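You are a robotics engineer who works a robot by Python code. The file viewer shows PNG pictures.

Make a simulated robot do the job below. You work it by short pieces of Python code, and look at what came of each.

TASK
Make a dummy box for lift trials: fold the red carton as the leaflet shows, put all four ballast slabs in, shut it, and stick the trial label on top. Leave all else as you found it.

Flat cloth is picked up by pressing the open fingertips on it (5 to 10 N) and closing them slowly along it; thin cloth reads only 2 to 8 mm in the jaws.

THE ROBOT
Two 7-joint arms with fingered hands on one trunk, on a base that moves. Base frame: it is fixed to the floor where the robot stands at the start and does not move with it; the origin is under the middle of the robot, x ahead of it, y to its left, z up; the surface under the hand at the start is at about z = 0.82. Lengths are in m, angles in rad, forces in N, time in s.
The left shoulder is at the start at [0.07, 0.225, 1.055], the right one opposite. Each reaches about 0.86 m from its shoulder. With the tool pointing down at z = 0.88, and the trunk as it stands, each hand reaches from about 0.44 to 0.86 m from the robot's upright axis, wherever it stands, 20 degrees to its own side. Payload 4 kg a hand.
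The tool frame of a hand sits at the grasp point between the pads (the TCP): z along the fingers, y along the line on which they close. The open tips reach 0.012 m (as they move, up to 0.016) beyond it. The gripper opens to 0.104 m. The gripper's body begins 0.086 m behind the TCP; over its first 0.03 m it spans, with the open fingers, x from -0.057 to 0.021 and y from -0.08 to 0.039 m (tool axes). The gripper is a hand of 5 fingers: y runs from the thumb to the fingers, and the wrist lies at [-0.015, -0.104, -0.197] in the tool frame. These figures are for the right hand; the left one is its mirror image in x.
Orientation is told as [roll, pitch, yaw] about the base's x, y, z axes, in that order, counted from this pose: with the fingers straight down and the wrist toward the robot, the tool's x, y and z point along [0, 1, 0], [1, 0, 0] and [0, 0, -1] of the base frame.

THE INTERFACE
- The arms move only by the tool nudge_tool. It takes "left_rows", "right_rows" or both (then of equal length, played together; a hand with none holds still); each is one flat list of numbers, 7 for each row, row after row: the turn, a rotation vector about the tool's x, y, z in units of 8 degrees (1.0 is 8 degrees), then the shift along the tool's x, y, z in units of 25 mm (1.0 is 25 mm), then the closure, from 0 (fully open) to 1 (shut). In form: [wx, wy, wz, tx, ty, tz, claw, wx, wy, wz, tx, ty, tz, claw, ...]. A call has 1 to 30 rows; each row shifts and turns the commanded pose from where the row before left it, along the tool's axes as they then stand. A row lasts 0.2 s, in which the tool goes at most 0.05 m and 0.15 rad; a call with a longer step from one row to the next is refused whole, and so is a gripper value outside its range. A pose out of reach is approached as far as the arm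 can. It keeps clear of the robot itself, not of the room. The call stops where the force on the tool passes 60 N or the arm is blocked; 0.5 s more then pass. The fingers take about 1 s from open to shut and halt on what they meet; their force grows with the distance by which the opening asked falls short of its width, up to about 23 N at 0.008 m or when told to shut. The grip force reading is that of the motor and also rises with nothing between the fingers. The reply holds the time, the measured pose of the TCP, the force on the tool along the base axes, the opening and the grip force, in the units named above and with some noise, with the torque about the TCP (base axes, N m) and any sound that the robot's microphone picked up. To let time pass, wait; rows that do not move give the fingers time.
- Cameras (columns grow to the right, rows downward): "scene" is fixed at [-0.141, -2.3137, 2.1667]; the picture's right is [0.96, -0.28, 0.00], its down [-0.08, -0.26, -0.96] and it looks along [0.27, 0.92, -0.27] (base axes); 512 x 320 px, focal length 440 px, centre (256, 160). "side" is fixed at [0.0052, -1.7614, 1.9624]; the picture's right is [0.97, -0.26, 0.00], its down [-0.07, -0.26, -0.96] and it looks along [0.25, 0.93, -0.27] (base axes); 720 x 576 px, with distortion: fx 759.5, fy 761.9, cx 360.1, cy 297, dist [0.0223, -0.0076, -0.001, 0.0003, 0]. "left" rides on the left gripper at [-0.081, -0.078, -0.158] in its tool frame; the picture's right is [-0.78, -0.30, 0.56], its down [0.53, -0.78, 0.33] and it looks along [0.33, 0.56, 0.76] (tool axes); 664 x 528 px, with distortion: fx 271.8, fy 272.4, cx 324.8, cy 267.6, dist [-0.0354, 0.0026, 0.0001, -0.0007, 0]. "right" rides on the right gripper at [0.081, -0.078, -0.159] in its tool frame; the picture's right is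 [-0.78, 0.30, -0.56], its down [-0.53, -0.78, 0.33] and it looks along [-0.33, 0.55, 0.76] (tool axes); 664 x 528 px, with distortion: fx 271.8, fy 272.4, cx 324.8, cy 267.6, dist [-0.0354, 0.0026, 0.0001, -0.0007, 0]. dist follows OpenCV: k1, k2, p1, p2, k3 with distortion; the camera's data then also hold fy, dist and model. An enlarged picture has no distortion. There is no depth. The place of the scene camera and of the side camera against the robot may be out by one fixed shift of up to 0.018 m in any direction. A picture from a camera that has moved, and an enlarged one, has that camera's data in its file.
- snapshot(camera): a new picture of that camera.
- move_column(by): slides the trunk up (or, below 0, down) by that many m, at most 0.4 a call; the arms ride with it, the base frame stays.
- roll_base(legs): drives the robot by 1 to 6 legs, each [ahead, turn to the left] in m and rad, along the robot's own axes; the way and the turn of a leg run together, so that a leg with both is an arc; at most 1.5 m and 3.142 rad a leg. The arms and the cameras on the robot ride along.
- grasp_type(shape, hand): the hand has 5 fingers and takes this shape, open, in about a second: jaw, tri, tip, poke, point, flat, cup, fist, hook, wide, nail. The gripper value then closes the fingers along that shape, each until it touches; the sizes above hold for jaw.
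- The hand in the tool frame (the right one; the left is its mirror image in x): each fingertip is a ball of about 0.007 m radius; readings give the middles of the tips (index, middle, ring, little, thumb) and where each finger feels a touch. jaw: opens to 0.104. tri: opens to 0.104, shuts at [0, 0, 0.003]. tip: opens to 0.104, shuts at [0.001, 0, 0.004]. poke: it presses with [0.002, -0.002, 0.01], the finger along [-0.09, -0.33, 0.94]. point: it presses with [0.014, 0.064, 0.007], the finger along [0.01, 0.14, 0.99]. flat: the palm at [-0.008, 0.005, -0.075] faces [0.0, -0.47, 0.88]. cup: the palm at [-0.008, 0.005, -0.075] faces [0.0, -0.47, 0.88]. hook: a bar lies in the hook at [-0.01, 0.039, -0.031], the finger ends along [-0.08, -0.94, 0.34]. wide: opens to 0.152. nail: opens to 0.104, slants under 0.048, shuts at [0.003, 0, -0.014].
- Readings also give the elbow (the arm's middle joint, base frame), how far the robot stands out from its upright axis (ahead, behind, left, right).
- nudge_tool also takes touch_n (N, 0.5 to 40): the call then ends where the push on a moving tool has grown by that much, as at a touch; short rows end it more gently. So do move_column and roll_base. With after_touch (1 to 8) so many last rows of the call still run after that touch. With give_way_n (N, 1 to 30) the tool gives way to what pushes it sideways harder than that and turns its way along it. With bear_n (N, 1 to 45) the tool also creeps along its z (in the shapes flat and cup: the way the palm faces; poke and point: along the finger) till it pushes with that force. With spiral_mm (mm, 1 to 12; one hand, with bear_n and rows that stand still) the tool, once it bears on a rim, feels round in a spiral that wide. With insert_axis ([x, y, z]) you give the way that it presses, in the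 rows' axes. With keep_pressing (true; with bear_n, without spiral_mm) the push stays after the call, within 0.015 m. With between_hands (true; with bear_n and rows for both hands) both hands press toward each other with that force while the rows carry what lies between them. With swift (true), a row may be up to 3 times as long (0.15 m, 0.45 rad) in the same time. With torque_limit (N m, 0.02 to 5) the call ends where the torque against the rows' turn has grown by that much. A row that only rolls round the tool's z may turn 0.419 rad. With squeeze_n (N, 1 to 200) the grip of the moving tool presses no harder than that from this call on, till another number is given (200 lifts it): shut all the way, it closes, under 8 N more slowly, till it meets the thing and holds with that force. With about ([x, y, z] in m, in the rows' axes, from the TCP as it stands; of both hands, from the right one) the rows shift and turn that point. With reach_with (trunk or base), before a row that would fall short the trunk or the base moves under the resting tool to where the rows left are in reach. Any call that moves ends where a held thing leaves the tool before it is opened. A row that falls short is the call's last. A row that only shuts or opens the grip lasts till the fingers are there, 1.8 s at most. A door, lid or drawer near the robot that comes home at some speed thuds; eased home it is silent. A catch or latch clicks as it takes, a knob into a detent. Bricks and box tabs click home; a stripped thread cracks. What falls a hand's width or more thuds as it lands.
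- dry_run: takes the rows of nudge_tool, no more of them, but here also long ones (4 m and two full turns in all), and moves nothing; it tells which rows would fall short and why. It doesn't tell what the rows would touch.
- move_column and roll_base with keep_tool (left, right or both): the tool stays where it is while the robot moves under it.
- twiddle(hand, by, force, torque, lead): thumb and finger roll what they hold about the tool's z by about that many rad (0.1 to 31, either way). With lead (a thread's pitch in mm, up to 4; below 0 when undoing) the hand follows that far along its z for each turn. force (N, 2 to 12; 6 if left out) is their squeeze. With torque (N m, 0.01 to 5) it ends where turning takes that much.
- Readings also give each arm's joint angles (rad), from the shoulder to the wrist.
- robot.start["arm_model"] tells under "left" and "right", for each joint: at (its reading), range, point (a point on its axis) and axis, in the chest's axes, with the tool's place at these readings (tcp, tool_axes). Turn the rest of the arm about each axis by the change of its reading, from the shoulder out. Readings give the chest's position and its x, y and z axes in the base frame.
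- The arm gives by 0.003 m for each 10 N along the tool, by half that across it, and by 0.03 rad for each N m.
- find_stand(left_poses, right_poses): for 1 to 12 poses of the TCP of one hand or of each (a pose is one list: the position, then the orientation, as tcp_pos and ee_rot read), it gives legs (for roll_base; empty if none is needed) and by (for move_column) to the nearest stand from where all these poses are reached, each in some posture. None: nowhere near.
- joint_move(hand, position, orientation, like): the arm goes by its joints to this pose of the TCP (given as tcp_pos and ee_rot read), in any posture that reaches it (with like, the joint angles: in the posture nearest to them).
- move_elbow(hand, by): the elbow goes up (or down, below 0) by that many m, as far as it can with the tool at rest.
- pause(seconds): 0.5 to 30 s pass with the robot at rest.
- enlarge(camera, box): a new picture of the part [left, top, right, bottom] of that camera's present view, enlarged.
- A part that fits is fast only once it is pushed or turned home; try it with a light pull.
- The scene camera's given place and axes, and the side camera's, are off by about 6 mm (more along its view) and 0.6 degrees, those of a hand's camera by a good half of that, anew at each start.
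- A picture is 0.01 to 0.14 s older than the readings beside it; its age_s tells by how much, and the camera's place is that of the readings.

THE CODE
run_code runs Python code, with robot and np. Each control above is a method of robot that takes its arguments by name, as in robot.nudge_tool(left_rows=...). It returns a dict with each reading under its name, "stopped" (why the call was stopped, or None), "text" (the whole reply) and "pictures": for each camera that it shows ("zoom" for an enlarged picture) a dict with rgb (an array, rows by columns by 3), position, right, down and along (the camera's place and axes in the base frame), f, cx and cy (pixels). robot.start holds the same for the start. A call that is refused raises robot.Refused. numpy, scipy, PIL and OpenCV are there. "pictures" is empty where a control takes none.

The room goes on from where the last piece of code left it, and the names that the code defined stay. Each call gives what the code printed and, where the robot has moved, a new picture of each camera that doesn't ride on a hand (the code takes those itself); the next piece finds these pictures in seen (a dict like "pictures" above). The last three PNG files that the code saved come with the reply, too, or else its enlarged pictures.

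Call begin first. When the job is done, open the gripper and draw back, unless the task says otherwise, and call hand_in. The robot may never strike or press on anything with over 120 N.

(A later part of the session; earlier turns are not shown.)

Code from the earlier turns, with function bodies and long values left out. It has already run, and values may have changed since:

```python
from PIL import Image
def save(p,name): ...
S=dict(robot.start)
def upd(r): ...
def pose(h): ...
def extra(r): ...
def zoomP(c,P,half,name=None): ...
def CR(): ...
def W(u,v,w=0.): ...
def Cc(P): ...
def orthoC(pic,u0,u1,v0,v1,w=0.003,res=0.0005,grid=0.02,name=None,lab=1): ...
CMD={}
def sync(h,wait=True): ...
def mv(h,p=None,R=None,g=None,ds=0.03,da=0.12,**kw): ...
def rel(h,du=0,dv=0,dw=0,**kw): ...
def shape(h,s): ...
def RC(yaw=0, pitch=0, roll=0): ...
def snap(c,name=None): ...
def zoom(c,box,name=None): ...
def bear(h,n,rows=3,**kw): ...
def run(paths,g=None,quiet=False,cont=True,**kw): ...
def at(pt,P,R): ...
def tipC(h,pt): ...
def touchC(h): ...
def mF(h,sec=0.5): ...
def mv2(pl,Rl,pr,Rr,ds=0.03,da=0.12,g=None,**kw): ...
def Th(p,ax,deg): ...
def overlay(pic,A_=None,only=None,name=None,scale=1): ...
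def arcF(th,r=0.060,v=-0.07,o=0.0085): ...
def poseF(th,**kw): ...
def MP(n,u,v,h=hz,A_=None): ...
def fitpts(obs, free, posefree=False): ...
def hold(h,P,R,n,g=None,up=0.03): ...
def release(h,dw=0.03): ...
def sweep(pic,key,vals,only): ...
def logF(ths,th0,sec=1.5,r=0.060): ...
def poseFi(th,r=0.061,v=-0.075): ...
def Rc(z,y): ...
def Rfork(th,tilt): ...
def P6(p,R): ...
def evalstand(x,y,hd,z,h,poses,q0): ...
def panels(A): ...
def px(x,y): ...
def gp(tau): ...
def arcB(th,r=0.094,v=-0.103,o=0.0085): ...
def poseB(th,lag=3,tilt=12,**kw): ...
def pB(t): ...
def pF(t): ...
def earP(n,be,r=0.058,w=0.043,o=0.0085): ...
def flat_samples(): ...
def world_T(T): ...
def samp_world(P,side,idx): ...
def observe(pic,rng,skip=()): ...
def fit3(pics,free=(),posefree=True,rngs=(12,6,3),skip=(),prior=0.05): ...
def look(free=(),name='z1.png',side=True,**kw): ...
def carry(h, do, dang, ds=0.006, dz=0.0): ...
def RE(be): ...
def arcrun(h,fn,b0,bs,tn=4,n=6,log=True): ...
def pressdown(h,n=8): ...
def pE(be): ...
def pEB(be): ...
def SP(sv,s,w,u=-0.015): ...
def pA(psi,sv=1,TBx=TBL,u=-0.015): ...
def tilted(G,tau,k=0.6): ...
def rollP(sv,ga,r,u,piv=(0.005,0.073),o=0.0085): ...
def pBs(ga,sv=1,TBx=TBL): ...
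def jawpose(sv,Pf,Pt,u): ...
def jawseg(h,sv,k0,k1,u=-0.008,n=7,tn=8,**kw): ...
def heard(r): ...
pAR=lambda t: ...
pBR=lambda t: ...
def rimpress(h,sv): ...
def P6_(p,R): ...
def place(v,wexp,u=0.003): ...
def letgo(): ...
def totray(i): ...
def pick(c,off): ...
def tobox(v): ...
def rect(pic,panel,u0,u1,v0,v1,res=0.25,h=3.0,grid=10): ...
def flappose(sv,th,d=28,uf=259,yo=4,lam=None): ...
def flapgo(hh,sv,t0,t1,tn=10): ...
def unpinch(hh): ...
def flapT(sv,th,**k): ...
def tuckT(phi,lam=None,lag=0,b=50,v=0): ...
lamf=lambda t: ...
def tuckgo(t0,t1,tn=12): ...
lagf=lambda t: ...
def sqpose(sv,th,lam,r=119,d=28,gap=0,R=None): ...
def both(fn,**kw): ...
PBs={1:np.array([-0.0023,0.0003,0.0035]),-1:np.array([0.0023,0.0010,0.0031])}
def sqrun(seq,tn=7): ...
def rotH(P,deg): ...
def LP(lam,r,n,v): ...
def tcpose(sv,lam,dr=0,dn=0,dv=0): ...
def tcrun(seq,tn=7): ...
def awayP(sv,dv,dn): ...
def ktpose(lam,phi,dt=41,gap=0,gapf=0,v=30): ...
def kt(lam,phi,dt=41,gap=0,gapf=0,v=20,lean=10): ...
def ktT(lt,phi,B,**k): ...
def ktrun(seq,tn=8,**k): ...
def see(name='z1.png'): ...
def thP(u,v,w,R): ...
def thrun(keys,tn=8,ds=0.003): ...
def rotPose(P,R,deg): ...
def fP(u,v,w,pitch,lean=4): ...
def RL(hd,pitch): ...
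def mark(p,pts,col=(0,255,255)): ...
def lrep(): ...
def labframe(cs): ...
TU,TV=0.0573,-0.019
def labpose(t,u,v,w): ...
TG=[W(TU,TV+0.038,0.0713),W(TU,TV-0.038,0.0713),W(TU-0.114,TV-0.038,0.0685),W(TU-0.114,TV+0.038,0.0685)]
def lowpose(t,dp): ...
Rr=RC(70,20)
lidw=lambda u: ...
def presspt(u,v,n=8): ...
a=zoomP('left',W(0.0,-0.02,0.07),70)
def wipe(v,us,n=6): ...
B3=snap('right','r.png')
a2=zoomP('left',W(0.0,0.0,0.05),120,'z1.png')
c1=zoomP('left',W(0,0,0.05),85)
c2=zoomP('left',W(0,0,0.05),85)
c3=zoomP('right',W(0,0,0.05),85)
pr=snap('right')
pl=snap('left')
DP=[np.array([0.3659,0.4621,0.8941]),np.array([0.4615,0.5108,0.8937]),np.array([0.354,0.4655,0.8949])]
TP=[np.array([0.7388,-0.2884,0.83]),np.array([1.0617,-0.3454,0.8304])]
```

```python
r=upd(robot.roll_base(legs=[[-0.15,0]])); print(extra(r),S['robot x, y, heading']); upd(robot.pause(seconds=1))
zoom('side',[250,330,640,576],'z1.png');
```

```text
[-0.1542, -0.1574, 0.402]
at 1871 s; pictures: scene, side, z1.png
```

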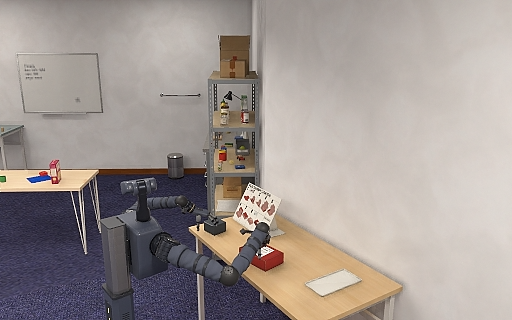

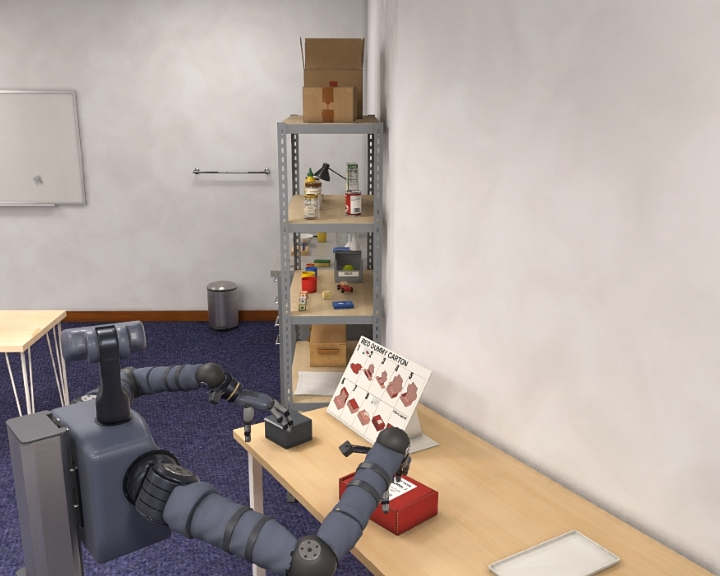

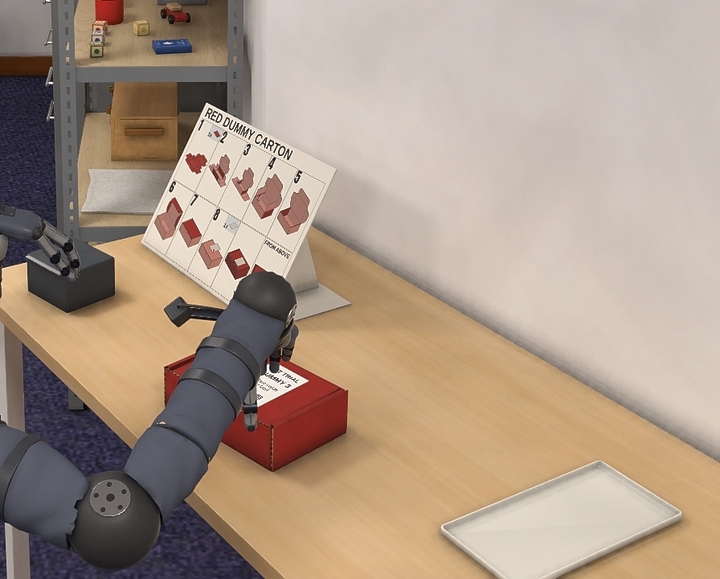

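Request:
hand_in()

```text
Handed in.
```

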